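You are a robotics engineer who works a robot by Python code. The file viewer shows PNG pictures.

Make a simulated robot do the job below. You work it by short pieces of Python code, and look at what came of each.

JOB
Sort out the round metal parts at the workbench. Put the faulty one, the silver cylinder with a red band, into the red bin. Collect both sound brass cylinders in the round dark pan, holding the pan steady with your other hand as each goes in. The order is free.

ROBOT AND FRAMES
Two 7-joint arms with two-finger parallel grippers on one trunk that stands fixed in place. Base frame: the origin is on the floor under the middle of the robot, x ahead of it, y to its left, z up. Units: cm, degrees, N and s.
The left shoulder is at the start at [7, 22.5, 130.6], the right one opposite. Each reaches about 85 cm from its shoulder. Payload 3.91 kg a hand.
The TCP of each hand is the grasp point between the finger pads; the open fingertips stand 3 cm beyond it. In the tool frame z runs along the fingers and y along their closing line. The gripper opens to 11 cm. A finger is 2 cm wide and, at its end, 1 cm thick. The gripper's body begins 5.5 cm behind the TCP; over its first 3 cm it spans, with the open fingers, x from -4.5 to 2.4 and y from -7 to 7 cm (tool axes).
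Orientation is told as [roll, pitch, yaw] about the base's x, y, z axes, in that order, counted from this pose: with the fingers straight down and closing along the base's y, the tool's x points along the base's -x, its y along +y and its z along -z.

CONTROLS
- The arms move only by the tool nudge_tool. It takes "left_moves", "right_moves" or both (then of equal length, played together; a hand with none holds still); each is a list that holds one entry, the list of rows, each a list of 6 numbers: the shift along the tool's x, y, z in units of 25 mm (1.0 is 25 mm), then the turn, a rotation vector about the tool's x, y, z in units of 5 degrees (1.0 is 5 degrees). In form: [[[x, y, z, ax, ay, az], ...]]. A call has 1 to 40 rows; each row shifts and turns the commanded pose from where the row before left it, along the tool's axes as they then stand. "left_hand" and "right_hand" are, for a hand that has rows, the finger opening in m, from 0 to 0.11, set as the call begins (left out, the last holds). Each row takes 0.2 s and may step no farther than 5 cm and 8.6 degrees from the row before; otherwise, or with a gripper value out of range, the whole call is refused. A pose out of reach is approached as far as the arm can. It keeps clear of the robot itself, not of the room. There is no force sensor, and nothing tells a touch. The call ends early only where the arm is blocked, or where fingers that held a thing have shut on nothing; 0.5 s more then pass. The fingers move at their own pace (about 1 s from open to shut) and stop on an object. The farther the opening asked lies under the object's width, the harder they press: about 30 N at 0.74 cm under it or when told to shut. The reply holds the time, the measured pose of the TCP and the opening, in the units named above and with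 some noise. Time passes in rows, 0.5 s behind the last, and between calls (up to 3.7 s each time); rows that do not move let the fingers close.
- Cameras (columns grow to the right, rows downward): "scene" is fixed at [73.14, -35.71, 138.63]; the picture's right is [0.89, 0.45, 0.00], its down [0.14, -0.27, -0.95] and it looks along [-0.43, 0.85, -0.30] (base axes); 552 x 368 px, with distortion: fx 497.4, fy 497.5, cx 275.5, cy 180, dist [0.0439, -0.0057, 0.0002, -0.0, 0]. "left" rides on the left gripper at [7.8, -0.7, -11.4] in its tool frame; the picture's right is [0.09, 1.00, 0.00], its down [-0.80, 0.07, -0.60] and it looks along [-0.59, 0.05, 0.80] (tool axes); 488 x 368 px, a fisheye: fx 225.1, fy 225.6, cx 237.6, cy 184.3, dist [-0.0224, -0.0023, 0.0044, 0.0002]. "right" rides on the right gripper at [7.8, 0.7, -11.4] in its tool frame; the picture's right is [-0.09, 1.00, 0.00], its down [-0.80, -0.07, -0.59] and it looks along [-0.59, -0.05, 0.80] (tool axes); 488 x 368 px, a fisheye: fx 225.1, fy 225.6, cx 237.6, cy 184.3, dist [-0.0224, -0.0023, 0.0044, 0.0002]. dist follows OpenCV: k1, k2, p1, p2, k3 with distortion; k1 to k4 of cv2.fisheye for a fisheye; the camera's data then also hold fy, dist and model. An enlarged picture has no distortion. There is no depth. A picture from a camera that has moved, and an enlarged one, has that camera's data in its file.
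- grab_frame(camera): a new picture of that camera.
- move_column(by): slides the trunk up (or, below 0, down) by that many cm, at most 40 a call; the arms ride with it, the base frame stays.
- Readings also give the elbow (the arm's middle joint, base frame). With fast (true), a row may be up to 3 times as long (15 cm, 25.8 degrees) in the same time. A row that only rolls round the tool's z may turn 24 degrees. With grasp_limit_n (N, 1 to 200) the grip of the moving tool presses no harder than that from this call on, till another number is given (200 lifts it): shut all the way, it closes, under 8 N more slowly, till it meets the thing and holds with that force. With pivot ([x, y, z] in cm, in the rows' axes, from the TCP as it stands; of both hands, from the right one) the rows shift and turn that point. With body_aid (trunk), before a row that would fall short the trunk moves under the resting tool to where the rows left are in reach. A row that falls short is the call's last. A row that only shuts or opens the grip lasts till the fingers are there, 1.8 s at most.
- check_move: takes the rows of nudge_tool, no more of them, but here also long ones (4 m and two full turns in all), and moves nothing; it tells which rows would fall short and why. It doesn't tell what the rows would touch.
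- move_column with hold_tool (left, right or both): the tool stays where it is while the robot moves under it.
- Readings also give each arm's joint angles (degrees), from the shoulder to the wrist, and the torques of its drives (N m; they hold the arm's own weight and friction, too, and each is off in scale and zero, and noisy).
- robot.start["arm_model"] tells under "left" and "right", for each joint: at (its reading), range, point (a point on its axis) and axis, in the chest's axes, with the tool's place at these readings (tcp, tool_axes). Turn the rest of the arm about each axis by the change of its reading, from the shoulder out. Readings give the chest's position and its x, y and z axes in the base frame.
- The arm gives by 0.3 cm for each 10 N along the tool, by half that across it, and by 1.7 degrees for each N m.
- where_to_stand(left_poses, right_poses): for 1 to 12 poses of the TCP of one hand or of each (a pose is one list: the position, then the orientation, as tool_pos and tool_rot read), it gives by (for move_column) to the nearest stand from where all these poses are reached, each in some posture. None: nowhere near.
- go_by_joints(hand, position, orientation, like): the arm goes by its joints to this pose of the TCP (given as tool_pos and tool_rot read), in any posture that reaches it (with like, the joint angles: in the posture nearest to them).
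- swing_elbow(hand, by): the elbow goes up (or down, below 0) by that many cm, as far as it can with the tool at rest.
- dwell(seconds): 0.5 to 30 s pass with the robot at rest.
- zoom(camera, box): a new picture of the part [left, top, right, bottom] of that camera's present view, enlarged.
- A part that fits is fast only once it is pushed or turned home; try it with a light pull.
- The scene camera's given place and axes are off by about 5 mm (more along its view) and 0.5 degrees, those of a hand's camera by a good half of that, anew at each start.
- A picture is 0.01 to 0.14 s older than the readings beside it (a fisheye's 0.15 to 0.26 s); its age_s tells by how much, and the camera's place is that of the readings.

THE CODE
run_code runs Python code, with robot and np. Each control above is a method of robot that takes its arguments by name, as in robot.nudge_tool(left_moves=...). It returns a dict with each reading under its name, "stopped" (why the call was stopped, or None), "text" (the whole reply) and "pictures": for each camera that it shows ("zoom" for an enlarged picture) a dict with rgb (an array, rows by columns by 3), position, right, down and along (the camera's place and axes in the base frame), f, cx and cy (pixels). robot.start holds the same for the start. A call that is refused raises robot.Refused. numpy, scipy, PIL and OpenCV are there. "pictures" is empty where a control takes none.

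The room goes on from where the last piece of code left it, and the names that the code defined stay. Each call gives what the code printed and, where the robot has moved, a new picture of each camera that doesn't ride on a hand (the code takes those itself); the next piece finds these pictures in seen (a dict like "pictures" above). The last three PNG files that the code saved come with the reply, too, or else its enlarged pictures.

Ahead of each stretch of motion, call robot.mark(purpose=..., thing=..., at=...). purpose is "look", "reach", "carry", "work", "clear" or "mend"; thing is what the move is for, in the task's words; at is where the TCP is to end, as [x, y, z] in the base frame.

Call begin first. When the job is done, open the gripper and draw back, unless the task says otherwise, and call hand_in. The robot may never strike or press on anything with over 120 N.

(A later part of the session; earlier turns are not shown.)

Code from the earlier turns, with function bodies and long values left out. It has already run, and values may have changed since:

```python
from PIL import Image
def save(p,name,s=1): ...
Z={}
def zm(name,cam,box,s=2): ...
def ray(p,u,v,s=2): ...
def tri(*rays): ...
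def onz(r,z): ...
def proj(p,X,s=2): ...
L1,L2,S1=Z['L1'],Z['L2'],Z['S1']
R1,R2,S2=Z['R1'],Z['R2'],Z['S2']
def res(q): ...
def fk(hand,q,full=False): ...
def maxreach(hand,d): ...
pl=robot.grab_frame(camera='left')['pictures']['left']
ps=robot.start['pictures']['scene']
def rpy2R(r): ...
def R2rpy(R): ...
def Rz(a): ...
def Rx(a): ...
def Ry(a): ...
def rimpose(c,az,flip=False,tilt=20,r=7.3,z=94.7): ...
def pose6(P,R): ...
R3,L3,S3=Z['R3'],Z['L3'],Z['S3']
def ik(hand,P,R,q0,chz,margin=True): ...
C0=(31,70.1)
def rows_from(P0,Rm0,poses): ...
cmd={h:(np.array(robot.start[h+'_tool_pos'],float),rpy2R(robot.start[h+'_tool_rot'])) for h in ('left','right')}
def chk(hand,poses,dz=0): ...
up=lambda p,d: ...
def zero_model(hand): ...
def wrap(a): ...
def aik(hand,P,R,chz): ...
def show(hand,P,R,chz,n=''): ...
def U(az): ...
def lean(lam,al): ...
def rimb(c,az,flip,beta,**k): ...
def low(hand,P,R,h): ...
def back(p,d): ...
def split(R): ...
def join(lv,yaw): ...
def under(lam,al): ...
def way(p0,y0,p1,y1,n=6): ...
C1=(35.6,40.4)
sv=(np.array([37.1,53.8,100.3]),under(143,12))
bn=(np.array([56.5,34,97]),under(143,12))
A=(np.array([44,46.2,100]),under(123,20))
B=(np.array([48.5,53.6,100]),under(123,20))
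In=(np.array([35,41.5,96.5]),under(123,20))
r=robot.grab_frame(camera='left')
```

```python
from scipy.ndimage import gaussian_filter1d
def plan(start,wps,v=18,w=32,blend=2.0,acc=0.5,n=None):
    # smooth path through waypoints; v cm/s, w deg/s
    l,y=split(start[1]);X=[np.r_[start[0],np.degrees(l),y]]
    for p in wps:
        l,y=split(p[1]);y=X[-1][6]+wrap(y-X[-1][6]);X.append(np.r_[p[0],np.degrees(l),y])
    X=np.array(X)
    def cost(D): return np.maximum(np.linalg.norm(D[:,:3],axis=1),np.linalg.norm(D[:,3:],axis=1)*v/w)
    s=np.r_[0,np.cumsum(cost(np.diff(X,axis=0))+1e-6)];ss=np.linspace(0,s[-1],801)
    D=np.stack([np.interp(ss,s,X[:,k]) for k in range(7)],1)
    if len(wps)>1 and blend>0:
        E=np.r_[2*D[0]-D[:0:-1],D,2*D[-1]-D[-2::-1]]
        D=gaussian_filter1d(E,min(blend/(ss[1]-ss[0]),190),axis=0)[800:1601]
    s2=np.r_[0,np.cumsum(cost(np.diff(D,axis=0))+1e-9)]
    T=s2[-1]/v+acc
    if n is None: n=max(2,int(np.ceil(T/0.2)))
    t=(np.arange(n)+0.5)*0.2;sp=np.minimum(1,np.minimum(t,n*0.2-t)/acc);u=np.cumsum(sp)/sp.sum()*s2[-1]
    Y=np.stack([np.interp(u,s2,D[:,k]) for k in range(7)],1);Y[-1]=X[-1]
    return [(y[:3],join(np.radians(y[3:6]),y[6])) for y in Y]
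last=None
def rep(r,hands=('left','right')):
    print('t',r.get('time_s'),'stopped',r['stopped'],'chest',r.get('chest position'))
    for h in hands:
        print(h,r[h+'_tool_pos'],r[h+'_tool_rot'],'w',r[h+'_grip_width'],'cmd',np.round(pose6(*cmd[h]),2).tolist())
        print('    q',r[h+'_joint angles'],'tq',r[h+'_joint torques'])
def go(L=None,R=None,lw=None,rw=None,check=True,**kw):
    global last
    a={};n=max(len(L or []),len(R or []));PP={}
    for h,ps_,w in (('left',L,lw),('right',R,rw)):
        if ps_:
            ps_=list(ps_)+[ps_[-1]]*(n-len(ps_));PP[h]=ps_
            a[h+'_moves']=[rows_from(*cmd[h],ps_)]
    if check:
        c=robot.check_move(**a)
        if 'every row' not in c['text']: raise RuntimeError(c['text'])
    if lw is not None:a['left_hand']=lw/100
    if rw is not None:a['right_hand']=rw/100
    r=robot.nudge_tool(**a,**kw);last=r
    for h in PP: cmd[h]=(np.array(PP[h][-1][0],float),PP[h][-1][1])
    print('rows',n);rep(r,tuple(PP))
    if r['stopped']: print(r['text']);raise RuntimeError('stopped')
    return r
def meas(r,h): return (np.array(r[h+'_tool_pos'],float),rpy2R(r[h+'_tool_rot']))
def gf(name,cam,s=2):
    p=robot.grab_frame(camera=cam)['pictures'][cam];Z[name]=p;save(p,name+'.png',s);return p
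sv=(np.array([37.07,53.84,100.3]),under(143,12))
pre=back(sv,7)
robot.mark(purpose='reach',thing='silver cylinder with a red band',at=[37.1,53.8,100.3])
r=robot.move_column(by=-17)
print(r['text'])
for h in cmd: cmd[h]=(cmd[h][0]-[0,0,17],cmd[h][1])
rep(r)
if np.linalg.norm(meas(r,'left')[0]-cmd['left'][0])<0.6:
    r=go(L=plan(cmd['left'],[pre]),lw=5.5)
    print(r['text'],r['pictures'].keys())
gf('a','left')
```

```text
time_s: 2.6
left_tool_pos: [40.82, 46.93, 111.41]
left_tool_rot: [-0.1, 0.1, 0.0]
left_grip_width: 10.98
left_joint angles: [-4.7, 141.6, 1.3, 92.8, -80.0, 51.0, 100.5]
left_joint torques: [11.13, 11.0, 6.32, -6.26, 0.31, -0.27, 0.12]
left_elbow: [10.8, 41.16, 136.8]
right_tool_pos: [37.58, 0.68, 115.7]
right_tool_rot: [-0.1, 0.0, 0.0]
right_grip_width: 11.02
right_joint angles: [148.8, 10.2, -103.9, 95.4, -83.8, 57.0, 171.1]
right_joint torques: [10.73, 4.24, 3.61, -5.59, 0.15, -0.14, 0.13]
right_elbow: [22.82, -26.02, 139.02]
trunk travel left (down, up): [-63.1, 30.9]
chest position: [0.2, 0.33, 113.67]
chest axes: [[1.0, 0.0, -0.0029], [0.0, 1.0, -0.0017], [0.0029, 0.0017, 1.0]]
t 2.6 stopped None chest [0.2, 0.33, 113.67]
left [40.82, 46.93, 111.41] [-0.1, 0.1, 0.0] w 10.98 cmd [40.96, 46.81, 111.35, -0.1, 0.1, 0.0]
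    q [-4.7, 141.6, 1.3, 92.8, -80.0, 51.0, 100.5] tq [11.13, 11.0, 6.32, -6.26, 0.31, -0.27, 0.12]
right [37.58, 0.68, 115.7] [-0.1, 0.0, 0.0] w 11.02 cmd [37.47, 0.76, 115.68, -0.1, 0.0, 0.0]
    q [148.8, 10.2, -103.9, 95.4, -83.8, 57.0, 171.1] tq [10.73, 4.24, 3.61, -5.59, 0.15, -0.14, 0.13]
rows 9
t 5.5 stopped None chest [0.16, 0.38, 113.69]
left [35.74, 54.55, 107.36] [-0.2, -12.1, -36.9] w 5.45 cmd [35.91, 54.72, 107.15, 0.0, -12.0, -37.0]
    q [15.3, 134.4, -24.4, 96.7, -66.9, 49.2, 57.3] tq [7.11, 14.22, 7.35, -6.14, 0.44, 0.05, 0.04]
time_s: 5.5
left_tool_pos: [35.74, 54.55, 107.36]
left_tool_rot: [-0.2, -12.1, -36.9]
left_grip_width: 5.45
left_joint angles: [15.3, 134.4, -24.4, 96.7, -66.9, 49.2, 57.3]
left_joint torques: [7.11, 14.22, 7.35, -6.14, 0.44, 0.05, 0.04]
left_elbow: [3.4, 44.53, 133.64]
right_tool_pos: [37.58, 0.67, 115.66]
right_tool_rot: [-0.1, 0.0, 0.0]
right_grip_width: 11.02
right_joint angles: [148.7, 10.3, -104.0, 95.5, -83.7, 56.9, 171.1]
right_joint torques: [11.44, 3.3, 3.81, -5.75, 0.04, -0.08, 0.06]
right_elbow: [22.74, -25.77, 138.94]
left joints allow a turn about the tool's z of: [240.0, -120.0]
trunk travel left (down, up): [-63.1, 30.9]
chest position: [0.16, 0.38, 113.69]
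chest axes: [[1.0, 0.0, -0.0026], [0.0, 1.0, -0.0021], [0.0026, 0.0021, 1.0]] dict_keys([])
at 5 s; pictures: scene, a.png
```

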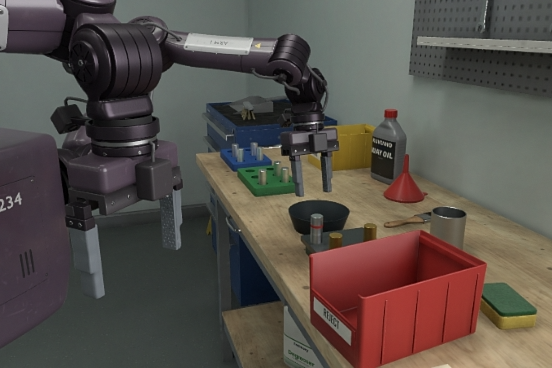

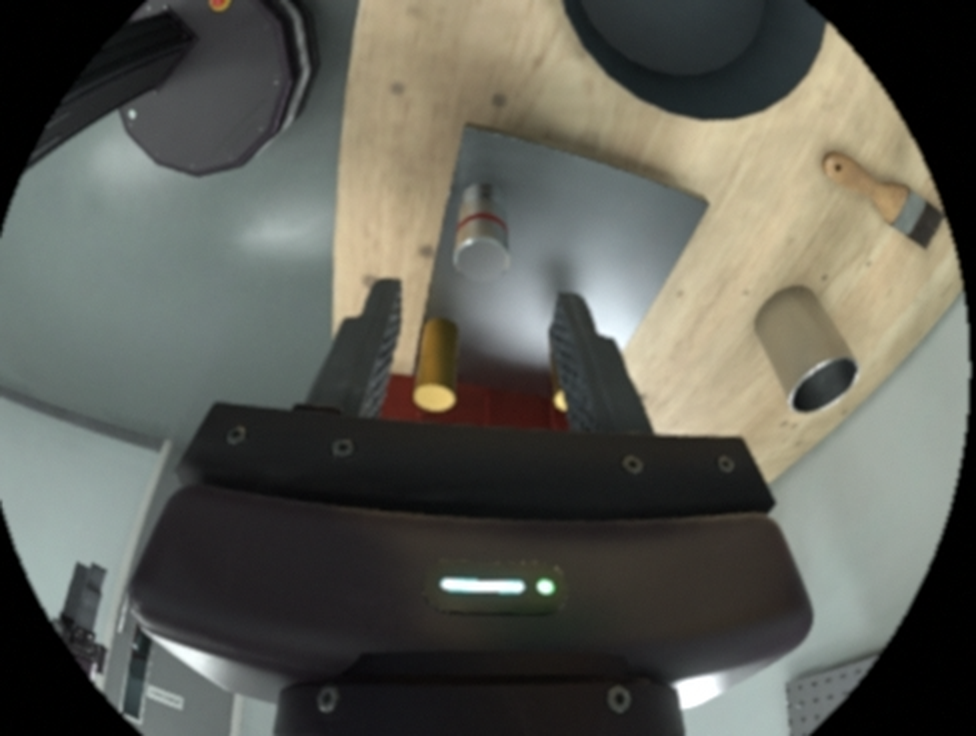

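```python
from PIL import ImageDraw
def circ(c,r,z,n=48):
    t=np.linspace(0,2*np.pi,n+1);return np.stack([c[0]+r*np.cos(t),c[1]+r*np.sin(t),z+0*t],1)
def pads(p,w):
    return [np.array([[1,s*w/2,-4],[1,s*w/2,3],[-1,s*w/2,3],[-1,s*w/2,-4]])@p[1].T+p[0] for s in (1,-1)]
def over(name,lines,s=2,gain=1):
    p=Z[name];rgb=p['rgb'] if gain==1 else (255*(p['rgb']/255.)**(1/gain)).astype(np.uint8)
    im=Image.fromarray(rgb);im=im.resize((im.width*s,im.height*s),Image.LANCZOS);d=ImageDraw.Draw(im)
    for l in lines: d.line([tuple(x) for x in proj(p,l,s)],fill=(0,255,0),width=1)
    im.save(name+'.png')
plate=np.array([[32.84,55.45,94.15],[43.28,65.92,94.15],[57.21,52,94.15],[46.75,41.53,94.15],[32.84,55.45,94.15]])
def dense(l,n=12): return np.concatenate([np.linspace(a,b,n) for a,b in zip(l[:-1],l[1:])])
edge=dense(np.array([[20,57.75,90.2],[55,22.75,90.2]]),30)
lines=pads(meas(last,'left'),5.45)+[circ((37.07,53.84),1.25,100.15),circ((44.05,46.22),1.25,100.15),circ((48.49,53.58),1.25,100.15),circ(C0,7.41,94.7),dense(plate),edge]
zm('a1','left',[165,50,315,215]);over('a1',lines)
zm('a2','scene',[255,150,405,255]);over('a2',lines)
over('a',lines)
```

```text
a1 {'position': [27.31, 60.01, 116.87], 'right': [0.5302, 0.8476, -0.0221], 'down': [0.5709, -0.3376, 0.7485], 'along': [0.6269, -0.4094, -0.6628], 'f': 564.2, 'cx': 235.7, 'cy': 407.1, 'age_s': 0.221} (488, 488, 3)
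a2 {'position': [73.14, -35.71, 138.63], 'right': [0.8907, 0.4546, 0.0], 'down': [0.1383, -0.271, -0.9526], 'along': [-0.4331, 0.8485, -0.3042], 'f': 1764.6, 'cx': 83.3, 'cy': 106.5, 'age_s': 0.062} (372, 552, 3)
at 5 s; pictures: a1.png, a2.png, a.png
```

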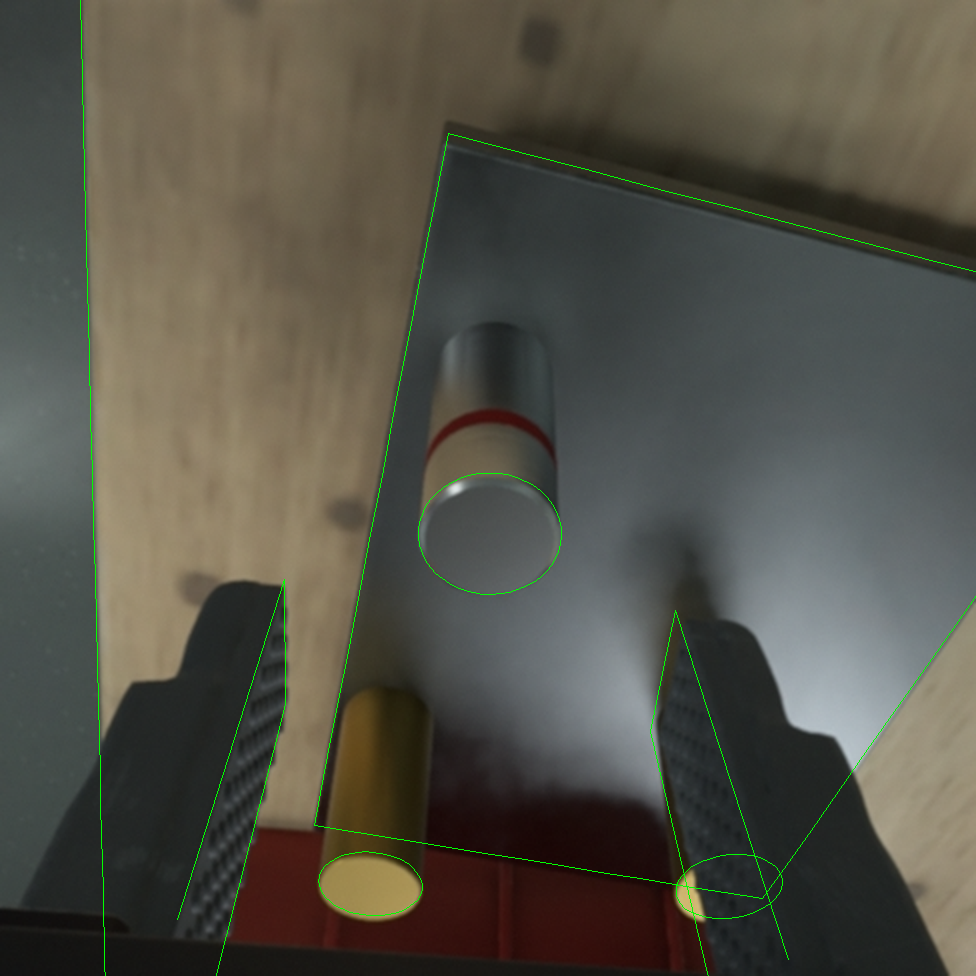

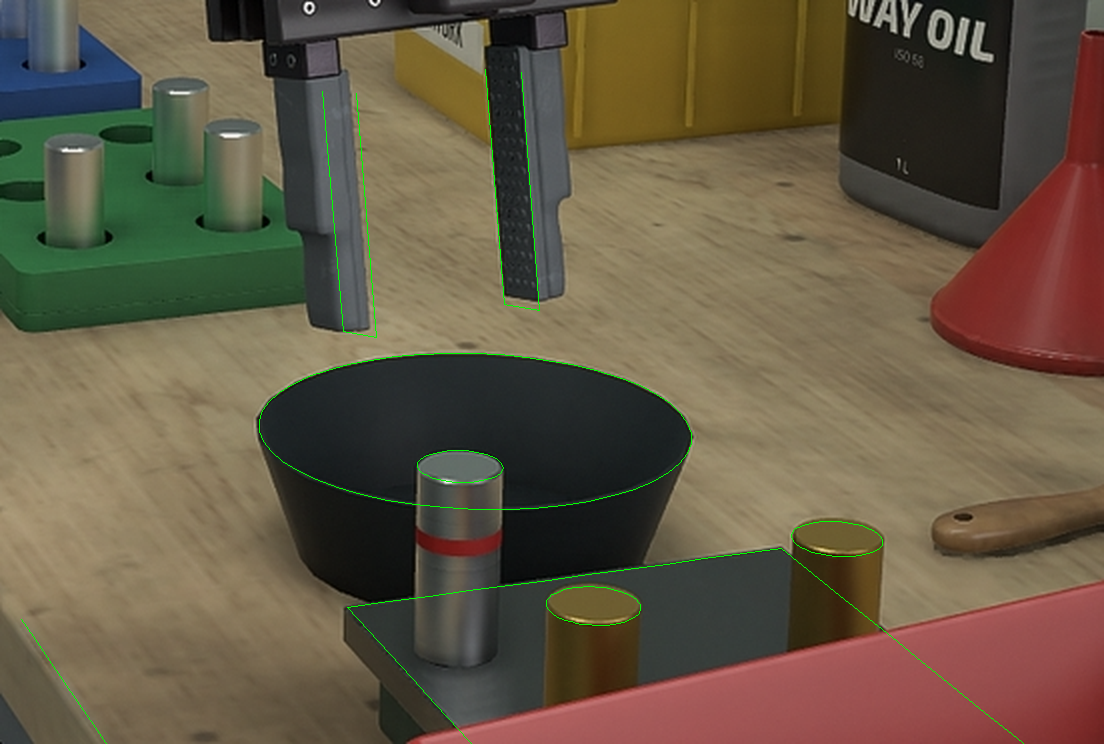

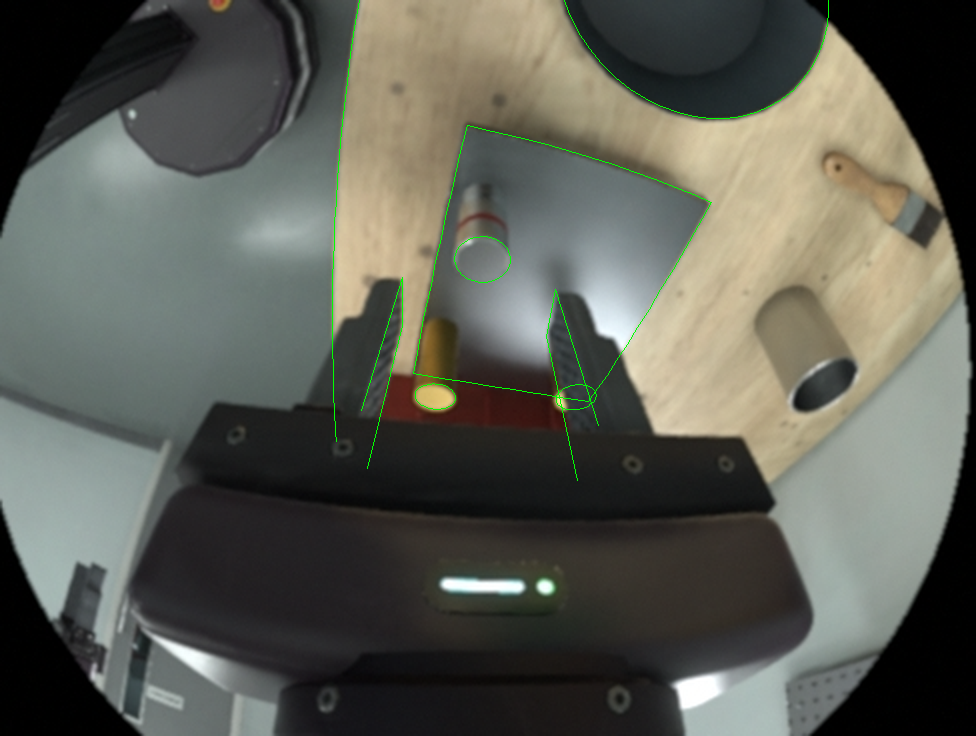

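```python
def rebase(h): cmd[h]=(meas(last,h)[0],cmd[h][1])
rebase('left')
sv=(np.array([37.07,53.84,100.3])+0.3*U(143),under(143,12))
go(L=plan(cmd['left'],[sv],v=10))
r=go(L=[sv],lw=0)
gS=meas(r,'left')
zm('a1','left',[165,90,315,235])
zm('a2','scene',[275,180,385,255])
```

```text
rows 7
t 7.1 stopped None chest [0.27, 0.31, 113.61]
left [36.75, 54.14, 100.13] [0.1, -12.2, -37.0] w 5.45 cmd [36.83, 54.02, 100.3, 0.0, -12.0, -37.0]
    q [16.4, 126.1, -28.0, 100.9, -62.1, 38.6, 61.6] tq [7.54, 14.23, 8.02, -4.95, 0.62, -0.19, 0.14]
rows 1
t 8.3 stopped None chest [0.28, 0.3, 113.61]
left [36.9, 53.87, 100.11] [0.2, -11.7, -36.9] w 0.0 cmd [36.83, 54.02, 100.3, -0.0, -12.0, -37.0]
    q [15.8, 126.2, -27.4, 100.9, -62.4, 38.4, 61.8] tq [8.28, 14.81, 7.69, -5.34, 0.6, -0.08, -0.01]
a1 {'position': [28.51, 59.4, 109.65], 'right': [0.5307, 0.8474, -0.0168], 'down': [0.5715, -0.3432, 0.7454], 'along': [0.6259, -0.4051, -0.6664], 'f': 656.3, 'cx': 235.3, 'cy': 318.8, 'age_s': 0.22} (488, 488, 3)
a2 {'position': [73.14, -35.71, 138.63], 'right': [0.8907, 0.4546, 0.0], 'down': [0.1383, -0.271, -0.9526], 'along': [-0.4331, 0.8485, -0.3042], 'f': 2472.0, 'cx': 5.7, 'cy': -0.1, 'age_s': 0.094} (372, 552, 3)
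at 8 s; pictures: scene, a1.png, a2.png
```

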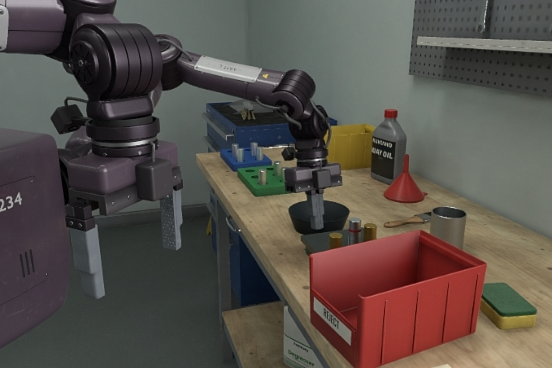

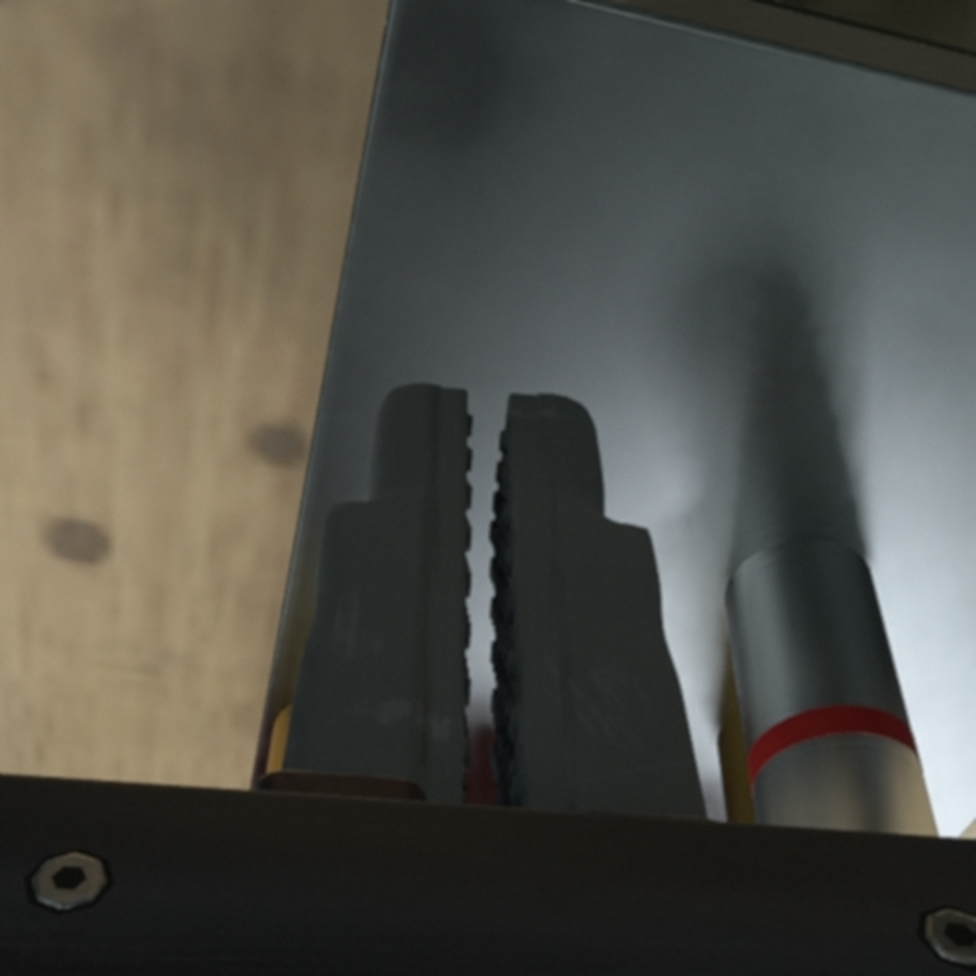

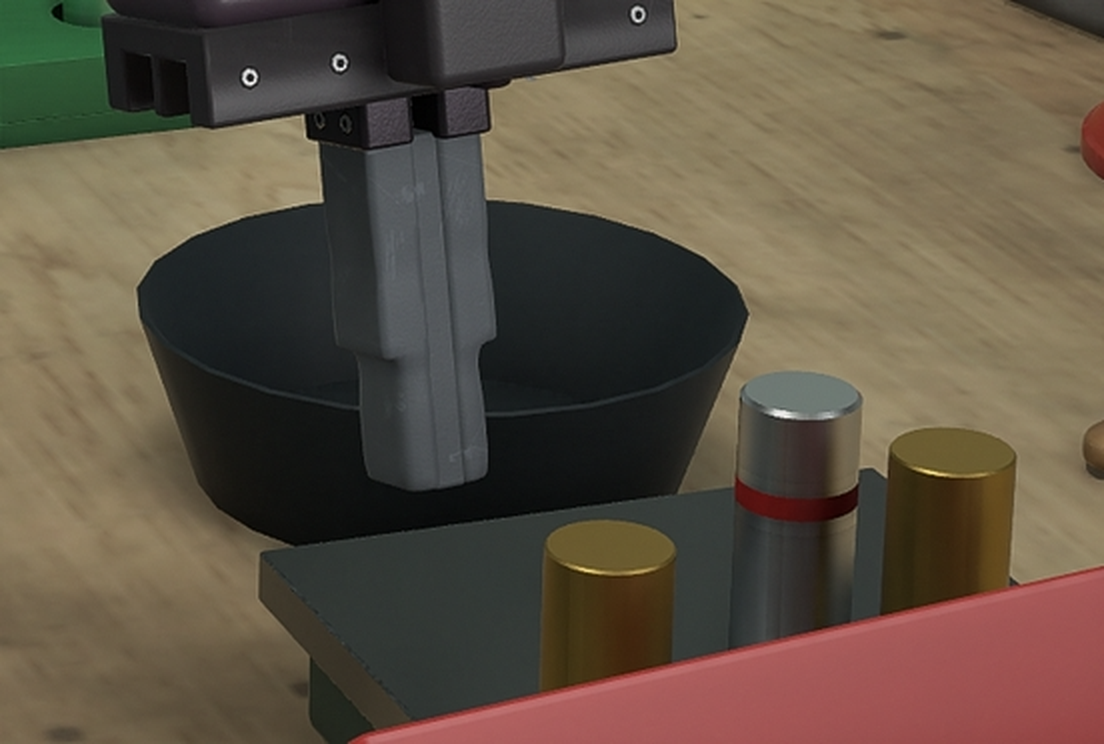

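```python
a2=Z['a2'];a1=Z['a1']
print('silver',onz(ray(a2,801,393),100.17),'A',onz(ray(a2,610,546),100.23),'B',onz(ray(a2,953,452),100.24))
print('silver base near edge',onz(ray(a1,795,537),94.15))
gf('b','left')
zm('b1','left',[225,120,335,230])
zm('b2','scene',[300,195,392,256])
```

```text
silver [ 44.8   55.36 100.17] A [ 44.05  46.24 100.23] B [ 48.52  53.61 100.24]
silver base near edge [43.69 55.79 94.15]
b1 {'position': [28.51, 59.4, 109.65], 'right': [0.5307, 0.8474, -0.0168], 'down': [0.5715, -0.3432, 0.7454], 'along': [0.6259, -0.4051, -0.6664], 'f': 908.2, 'cx': 52.3, 'cy': 286.9, 'age_s': 0.22} (488, 488, 3)
b2 {'position': [73.14, -35.71, 138.63], 'right': [0.8907, 0.4546, 0.0], 'down': [0.1383, -0.271, -0.9526], 'along': [-0.4331, 0.8485, -0.3042], 'f': 2994.0, 'cx': -147.6, 'cy': -87.3, 'age_s': 0.094} (372, 552, 3)
at 8 s; pictures: b.png, b1.png, b2.png
```

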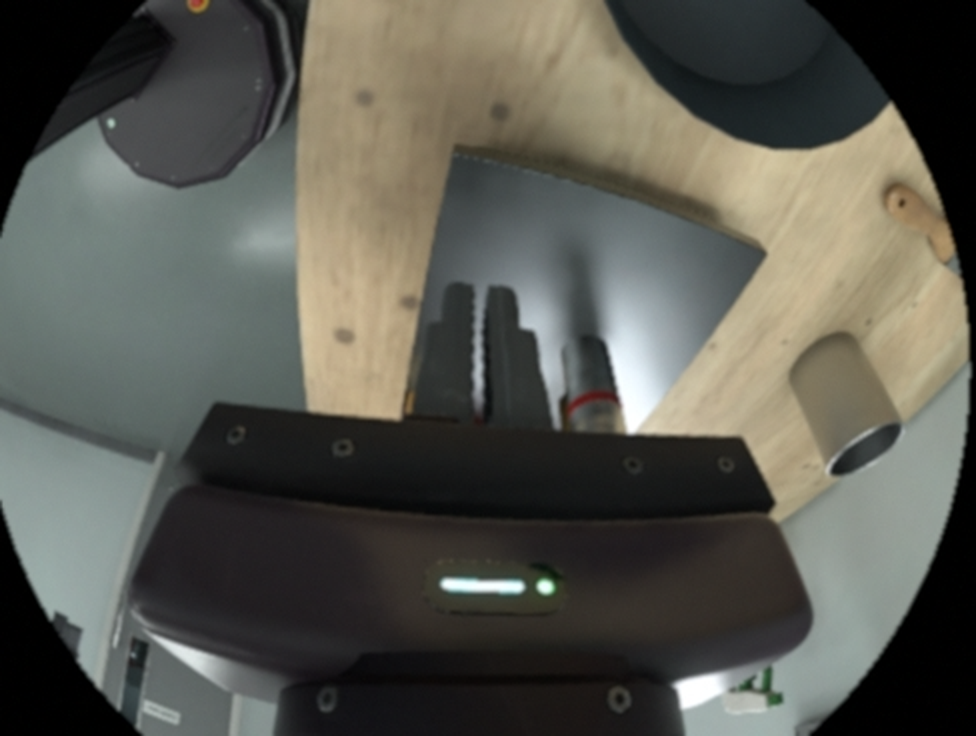

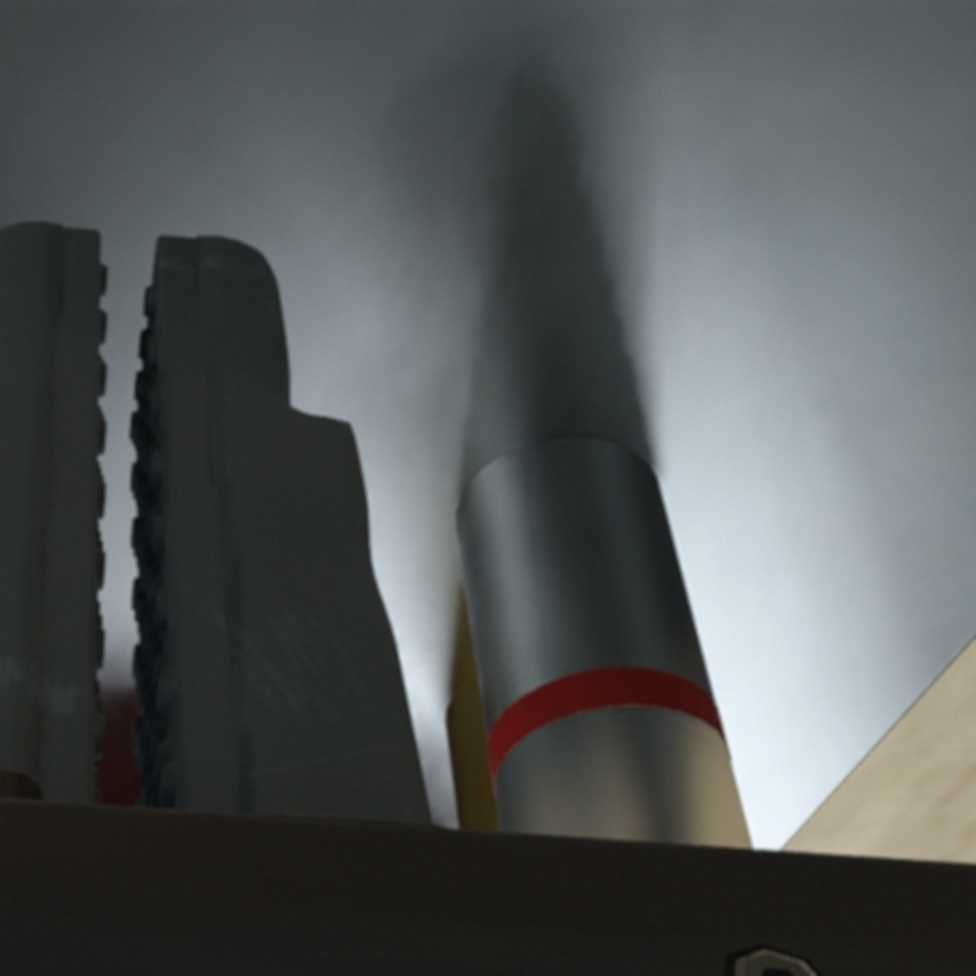

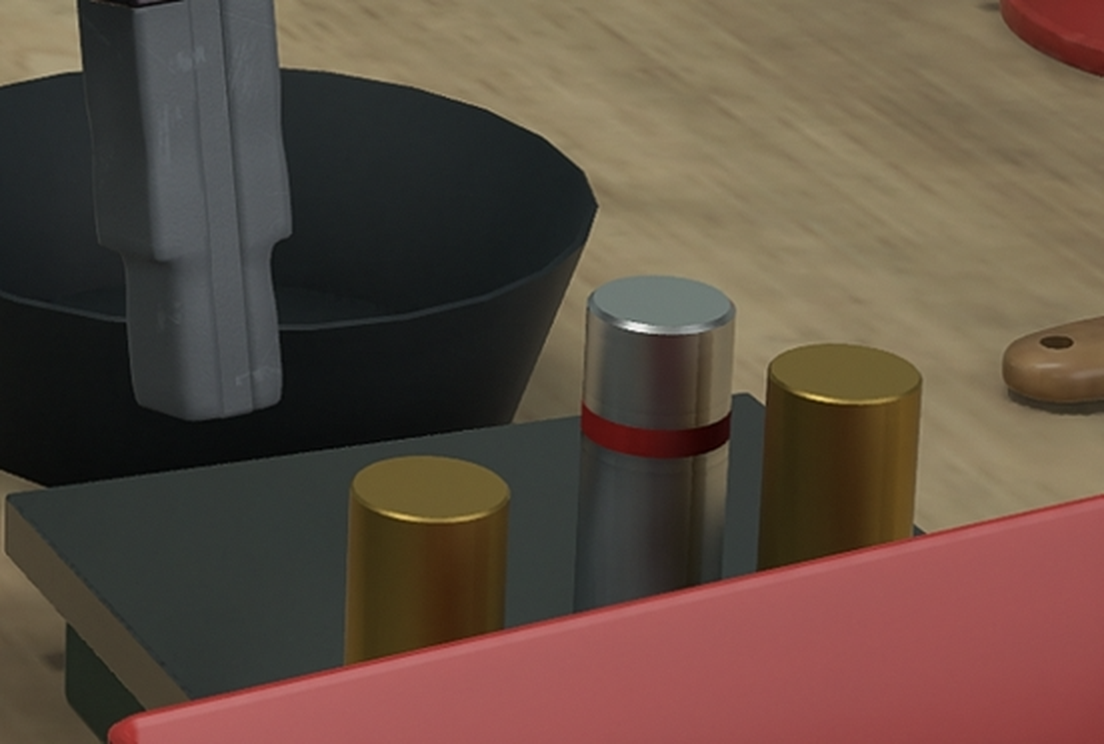

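```python
sv=(np.array([44.85,55.42,100.35])+0.3*U(143),under(143,12))
robot.mark(purpose='mend',thing='silver cylinder with a red band',at=sv[0].tolist())
w1=(cmd['left'][0]+[1.5,1,4.8],sv[1])
go(L=plan(cmd['left'],[w1,back(sv,5.2),sv],v=12,blend=1.2),lw=5.5)
lines=pads(meas(last,'left'),5.45)+[circ((44.85,55.42),1.22,100.15),circ((44.05,46.22),1.22,100.15),circ((48.49,53.58),1.22,100.15)]
zm('a1','left',[165,90,315,235]);over('a1',lines)
zm('a2','scene',[300,185,410,260])
```

```text
rows 9
t 10.6 stopped None chest [0.41, 0.24, 113.47]
left [44.65, 55.74, 100.22] [0.1, -11.8, -37.0] w 5.51 cmd [44.61, 55.6, 100.35, 0.0, -12.0, -37.0]
    q [-10.0, 126.9, -9.8, 84.6, -57.8, 44.2, 63.1] tq [12.59, 15.59, 6.93, -5.64, 0.52, -0.09, 0.03]
a1 {'position': [36.16, 60.96, 109.64], 'right': [0.5309, 0.8472, -0.0163], 'down': [0.5688, -0.3422, 0.7479], 'along': [0.6281, -0.4064, -0.6637], 'f': 656.3, 'cx': 235.3, 'cy': 318.8, 'age_s': 0.23} (488, 488, 3)
a2 {'position': [73.14, -35.71, 138.63], 'right': [0.8907, 0.4546, 0.0], 'down': [0.1383, -0.271, -0.9526], 'along': [-0.4331, 0.8485, -0.3042], 'f': 2472.0, 'cx': -118.0, 'cy': -24.7, 'age_s': 0.071} (372, 552, 3)
at 11 s; pictures: scene, a1.png, a2.png
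```

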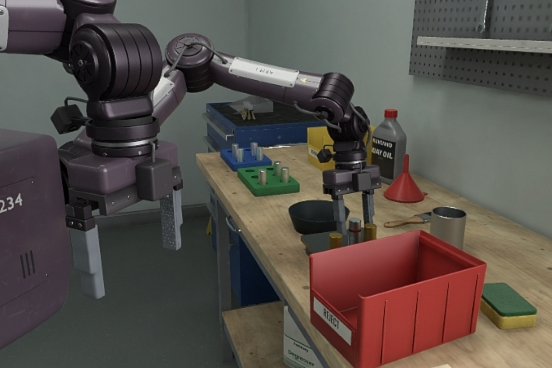

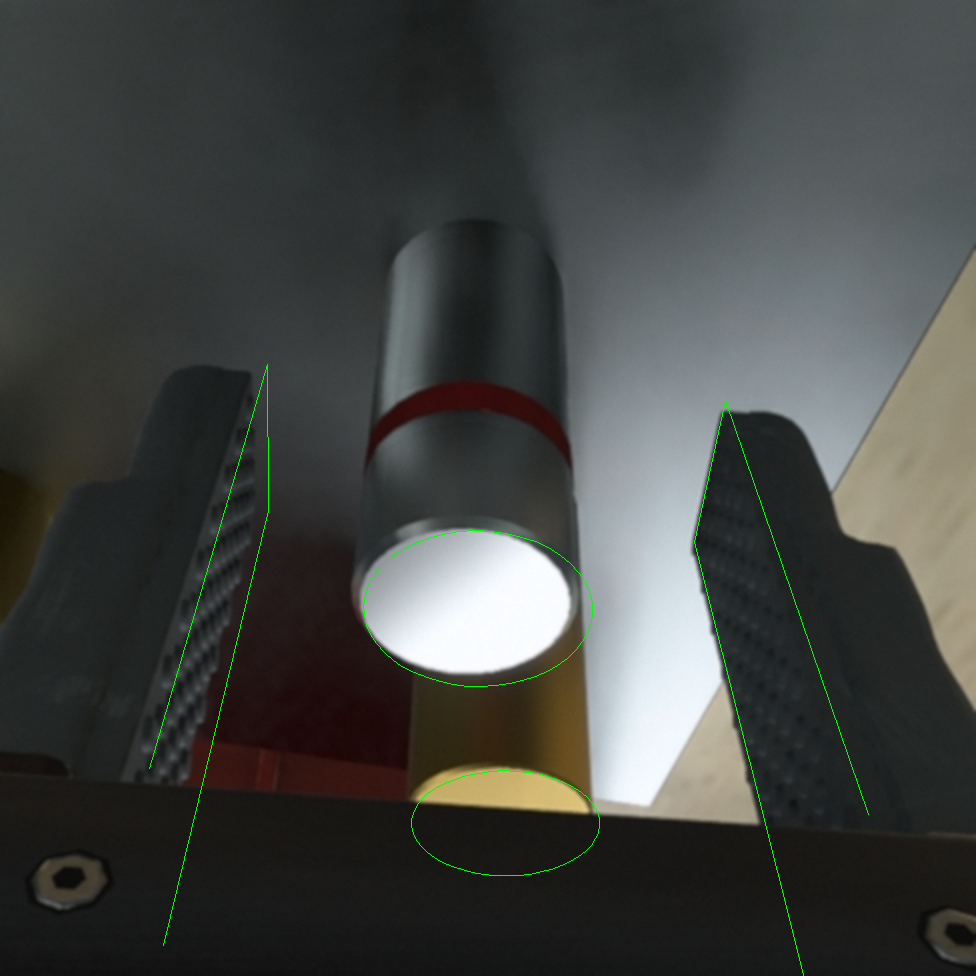

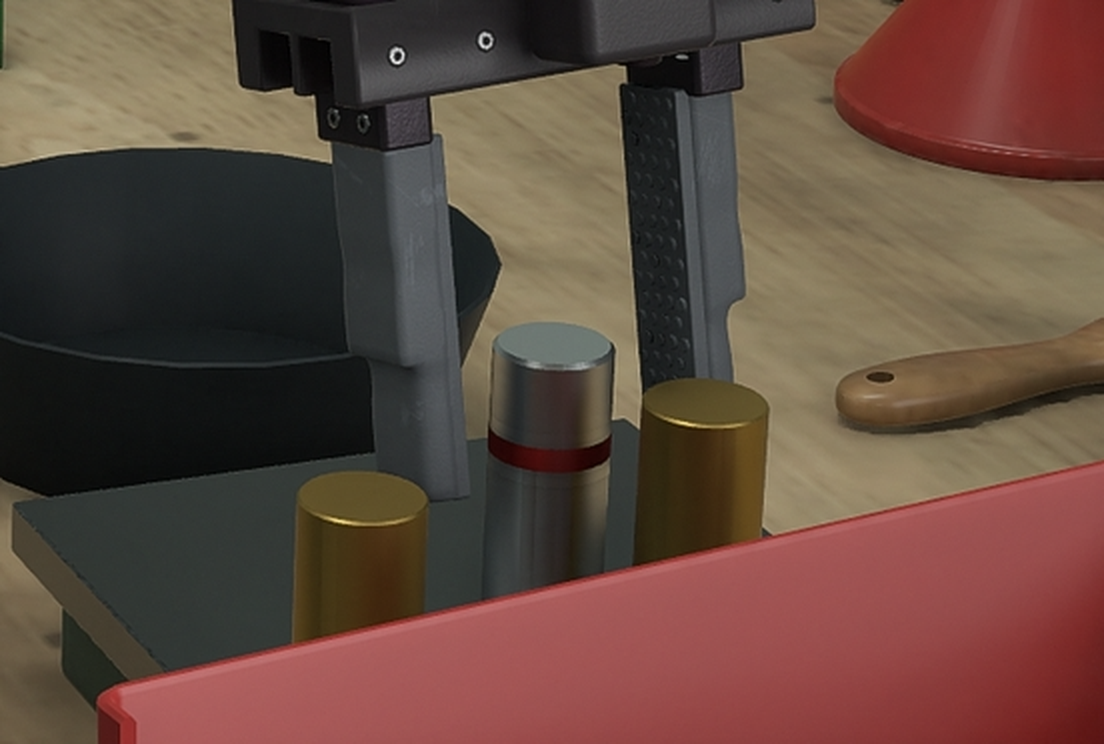

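```python
r=go(L=[sv],lw=0);gS=meas(r,'left')
assert 2.0<r['left_grip_width']<2.7
bn=(np.array([57.0,35.6,96.9]),under(143,12))
robot.mark(purpose='carry',thing='silver cylinder with a red band',at=bn[0].tolist())
path=plan(cmd['left'],[up(sv,12.5),up(bn,15.5),up(bn,7)],v=18,blend=2.5)
print(np.round([p[0] for p in path],1))
go(L=path)
binT=dense(np.array([[44.86,31.8,102.7],[56.31,23.23,102.7],[70.1,41.2,102.7],[58.61,49.77,102.7],[44.86,31.8,102.7]]))
gf('c','left');over('c',[binT,binT-[0,0,12.2]])
zm('c2','scene',[295,160,552,368])
```

```text
rows 1
t 11.5 stopped None chest [0.4, 0.25, 113.47]
left [44.66, 55.76, 100.22] [-0.1, -12.0, -37.0] w 2.41 cmd [44.61, 55.6, 100.35, -0.0, -12.0, -37.0]
    q [-10.3, 127.0, -9.7, 84.3, -57.9, 44.5, 63.1] tq [11.56, 15.29, 6.97, -5.19, 0.45, -0.04, 0.04]
[[ 44.6  55.6 101.1]
 [ 44.6  55.6 103.2]
 [ 44.6  55.6 106.8]
 [ 44.7  55.4 110.3]
 [ 46.   53.3 112.6]
 [ 47.9  50.3 112.7]
 [ 49.8  47.3 112.7]
 [ 51.6  44.2 112.6]
 [ 53.5  41.2 112.5]
 [ 55.4  38.2 112.3]
 [ 56.8  35.9 110.3]
 [ 57.   35.6 106.8]
 [ 57.   35.6 104.6]
 [ 57.   35.6 103.9]]
rows 14
t 14.9 stopped None chest [0.38, 0.25, 113.53]
left [57.19, 35.74, 103.76] [-0.1, -12.0, -37.0] w 2.4 cmd [57.0, 35.6, 103.9, 0.0, -12.0, -37.0]
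    q [-36.5, 139.0, 30.9, 81.9, -63.1, 40.9, 87.4] tq [19.33, 8.42, 7.46, -6.47, 0.54, -0.1, 0.02]
c2 {'position': [73.14, -35.71, 138.63], 'right': [0.8907, 0.4546, 0.0], 'down': [0.1383, -0.271, -0.9526], 'along': [-0.4331, 0.8485, -0.3042], 'f': 895.8, 'cx': 49.1, 'cy': 35.8, 'age_s': 0.092} (372, 552, 3)
at 15 s; pictures: scene, c.png, c2.png
```

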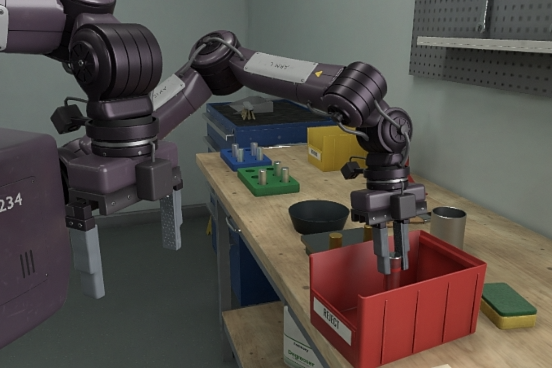

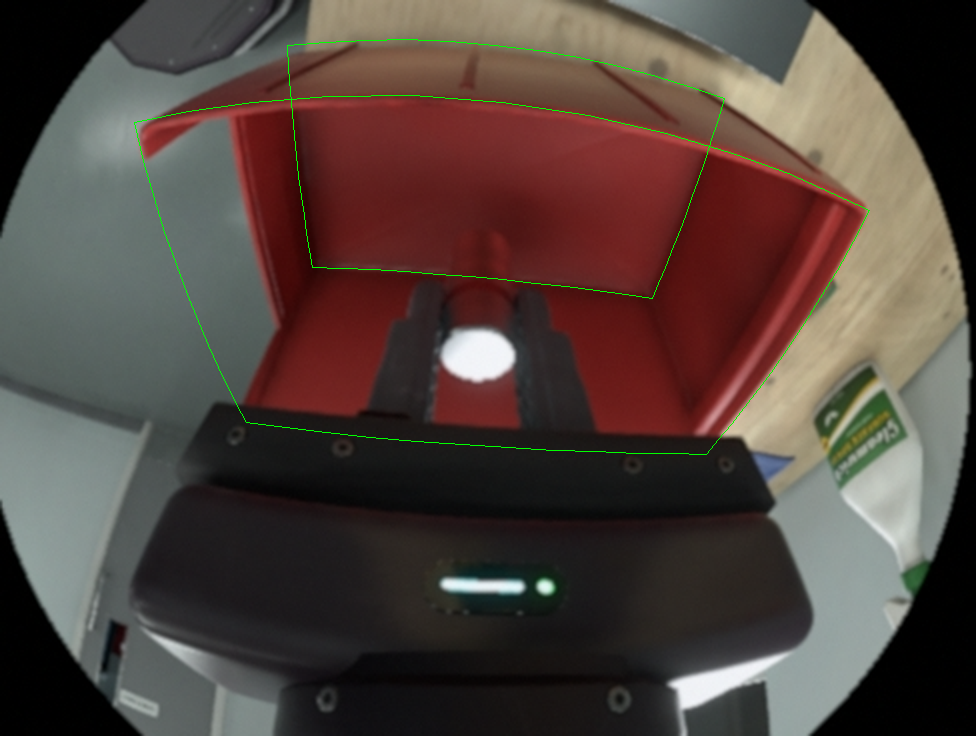

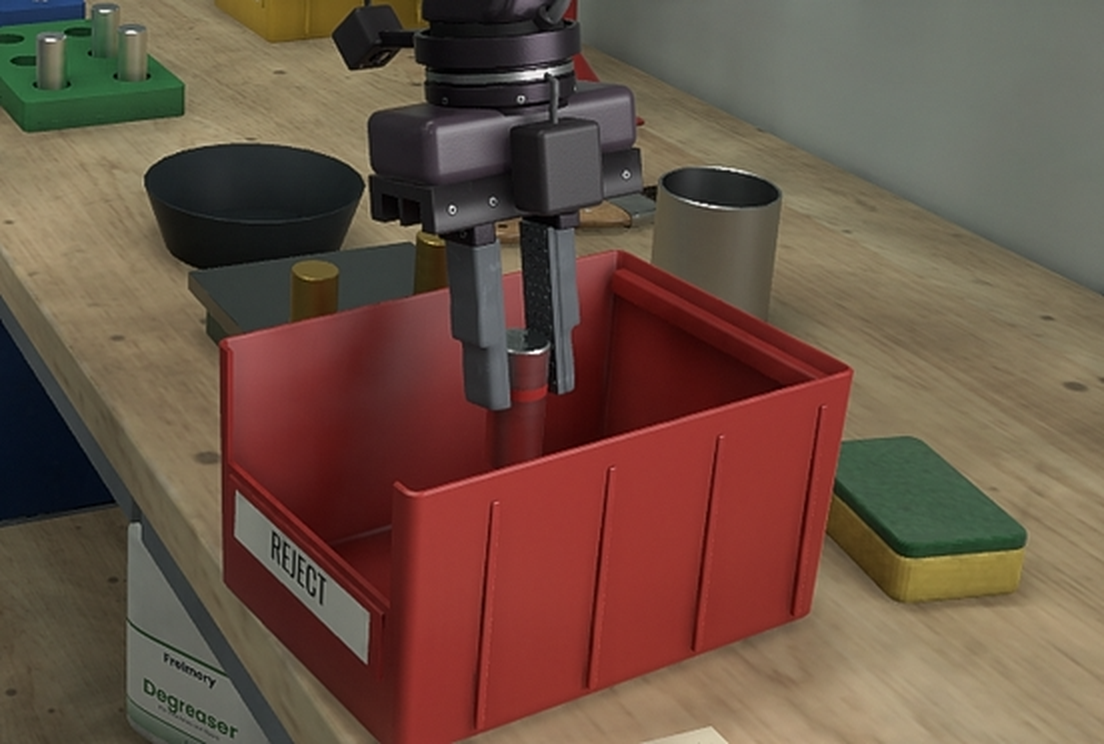

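```python
def onplane(r,p0,n):
    o,d=r;return np.round(o+d*((np.array(p0)-o)@n)/(d@n),2)
n=U(-37.4)
for t in (0.3,0.5):
    p0=np.array([44.86,31.8,0])+t*n
    print([onplane(ray(S2,*a),p0,n) for a in [(200,494),(268,475)]])
zm('c1','left',[130,30,380,200]);zm('c3','scene',[305,275,385,335])
```

```text
[array([48.94, 36.64, 90.7 ]), array([50.92, 39.23, 90.7 ])]
[array([49.02, 36.42, 90.86]), array([50.99, 38.99, 90.85])]
c1 {'position': [48.65, 41.05, 113.29], 'right': [0.5307, 0.8474, -0.0209], 'down': [0.5719, -0.3398, 0.7466], 'along': [0.6255, -0.4082, -0.665], 'f': 305.7, 'cx': 198.1, 'cy': 388.0, 'age_s': 0.218} (488, 488, 3)
c3 {'position': [73.14, -35.71, 138.63], 'right': [0.8907, 0.4546, 0.0], 'down': [0.1383, -0.271, -0.9526], 'along': [-0.4331, 0.8485, -0.3042], 'f': 3104.4, 'cx': -156.2, 'cy': -590.7, 'age_s': 0.092} (372, 552, 3)
at 15 s; pictures: c1.png, c3.png
```

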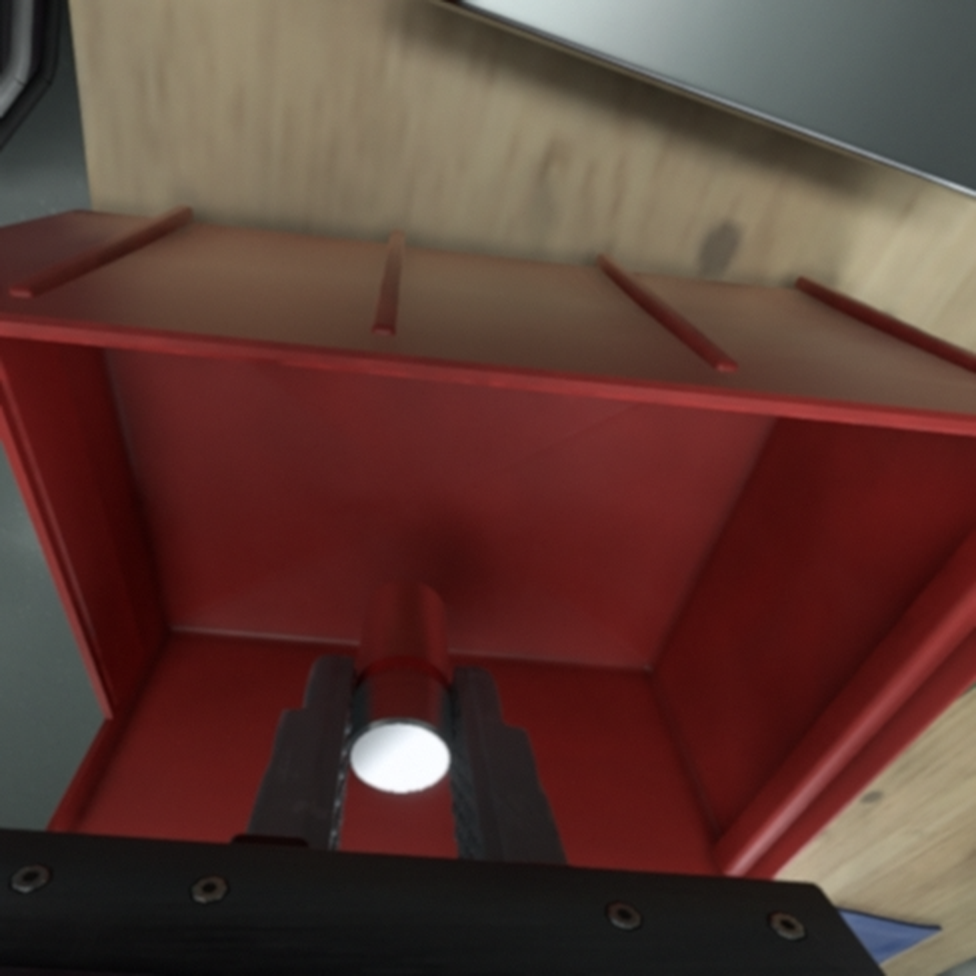

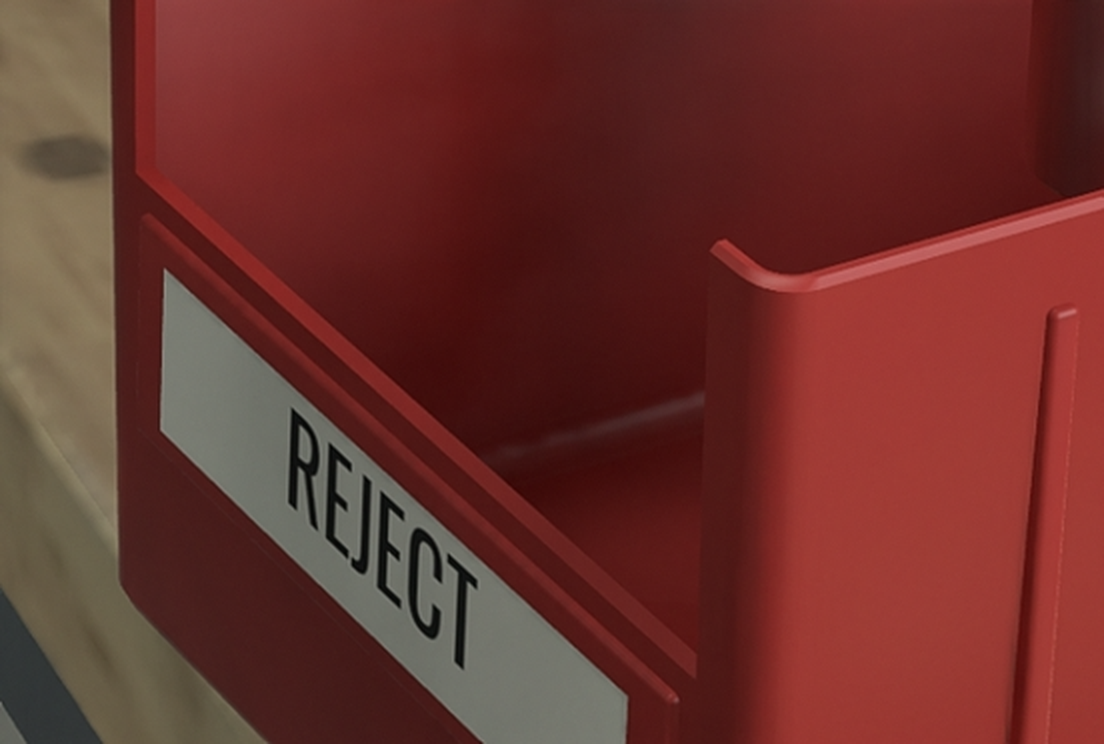

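```python
bn=(np.array([57.0,35.6,96.8]),under(143,12))
go(L=plan(cmd['left'],[bn],v=8))
robot.mark(purpose='clear',thing='silver cylinder with a red band',at=bn[0].tolist())
go(L=[bn],lw=4.5)
gf('d0','left',1)
def rim(c,az,z,flip=False): return rimpose(c,az,flip,tilt=19,r=7.30-(94.7-z)*0.344,z=z)
AZ=132
p0=rim(C0,AZ,94.45)
robot.mark(purpose='reach',thing='round dark pan',at=p0[0].tolist())
mid=(np.array([45,52,109.5]),join(split(bn[1])[0],-8))
path=plan(cmd['left'],[up(bn,13),mid,back(p0,8)],v=22,w=36,blend=2.5)
print(np.round([p[0] for p in path],1))
go(L=path)
lines=pads(meas(last,'left'),4.5)+[circ(C0,7.41,94.7),circ(C0,5.77,90.45),dense(plate),edge]
gf('d','left');over('d',lines,gain=1.5)
zm('d2','scene',[255,170,405,270]);over('d2',lines,gain=1.5)
```

```text
rows 7
t 16.6 stopped None chest [0.38, 0.25, 113.53]
left [57.12, 35.7, 96.64] [-0.1, -12.0, -37.0] w 2.4 cmd [57.0, 35.6, 96.8, 0.0, -12.0, -37.0]
    q [-43.0, 135.2, 31.1, 85.7, -56.3, 33.4, 90.5] tq [18.65, 7.85, 8.12, -5.82, 0.75, -0.1, 0.03]
rows 1
t 17.3 stopped None chest [0.37, 0.24, 113.53]
left [57.11, 35.69, 96.58] [0.0, -12.1, -37.0] w 4.54 cmd [57.0, 35.6, 96.8, -0.0, -12.0, -37.0]
    q [-42.9, 135.0, 31.1, 86.1, -56.2, 33.0, 90.7] tq [17.98, 7.71, 7.79, -5.42, 0.59, -0.21, 0.08]
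[[ 57.   35.6  97.6]
 [ 57.   35.6 100.1]
 [ 57.   35.6 104.3]
 [ 56.6  36.2 108.4]
 [ 54.4  39.2 109.7]
 [ 51.9  42.6 109.7]
 [ 49.4  46.  109.6]
 [ 46.9  49.3 109.5]
 [ 44.4  52.7 109.2]
 [ 41.9  55.9 108.4]
 [ 39.3  59.  107.4]
 [ 36.7  62.2 106.5]
 [ 34.2  65.4 105.6]
 [ 31.6  68.5 104.6]
 [ 29.   71.7 103.7]
 [ 26.5  74.9 102.8]
 [ 24.9  76.8 102.2]
 [ 24.4  77.4 102. ]]
rows 18
t 21.4 stopped None chest [0.39, 0.38, 113.65]
left [24.43, 77.46, 102.09] [-19.0, 0.2, 41.7] w 4.54 cmd [24.43, 77.4, 102.01, -19.0, 0.0, 42.0]
    q [-23.2, 118.4, -45.2, 35.9, -56.6, 90.0, 96.8] tq [7.86, 20.19, 2.21, -8.01, 0.15, 0.04, 0.03]
d2 {'position': [73.14, -35.71, 138.63], 'right': [0.8907, 0.4546, 0.0], 'down': [0.1383, -0.271, -0.9526], 'along': [-0.4331, 0.8485, -0.3042], 'f': 1834.7, 'cx': 75.6, 'cy': 38.7, 'age_s': 0.107} (372, 552, 3)
at 21 s; pictures: scene, d0.png, d.png, d2.png
```

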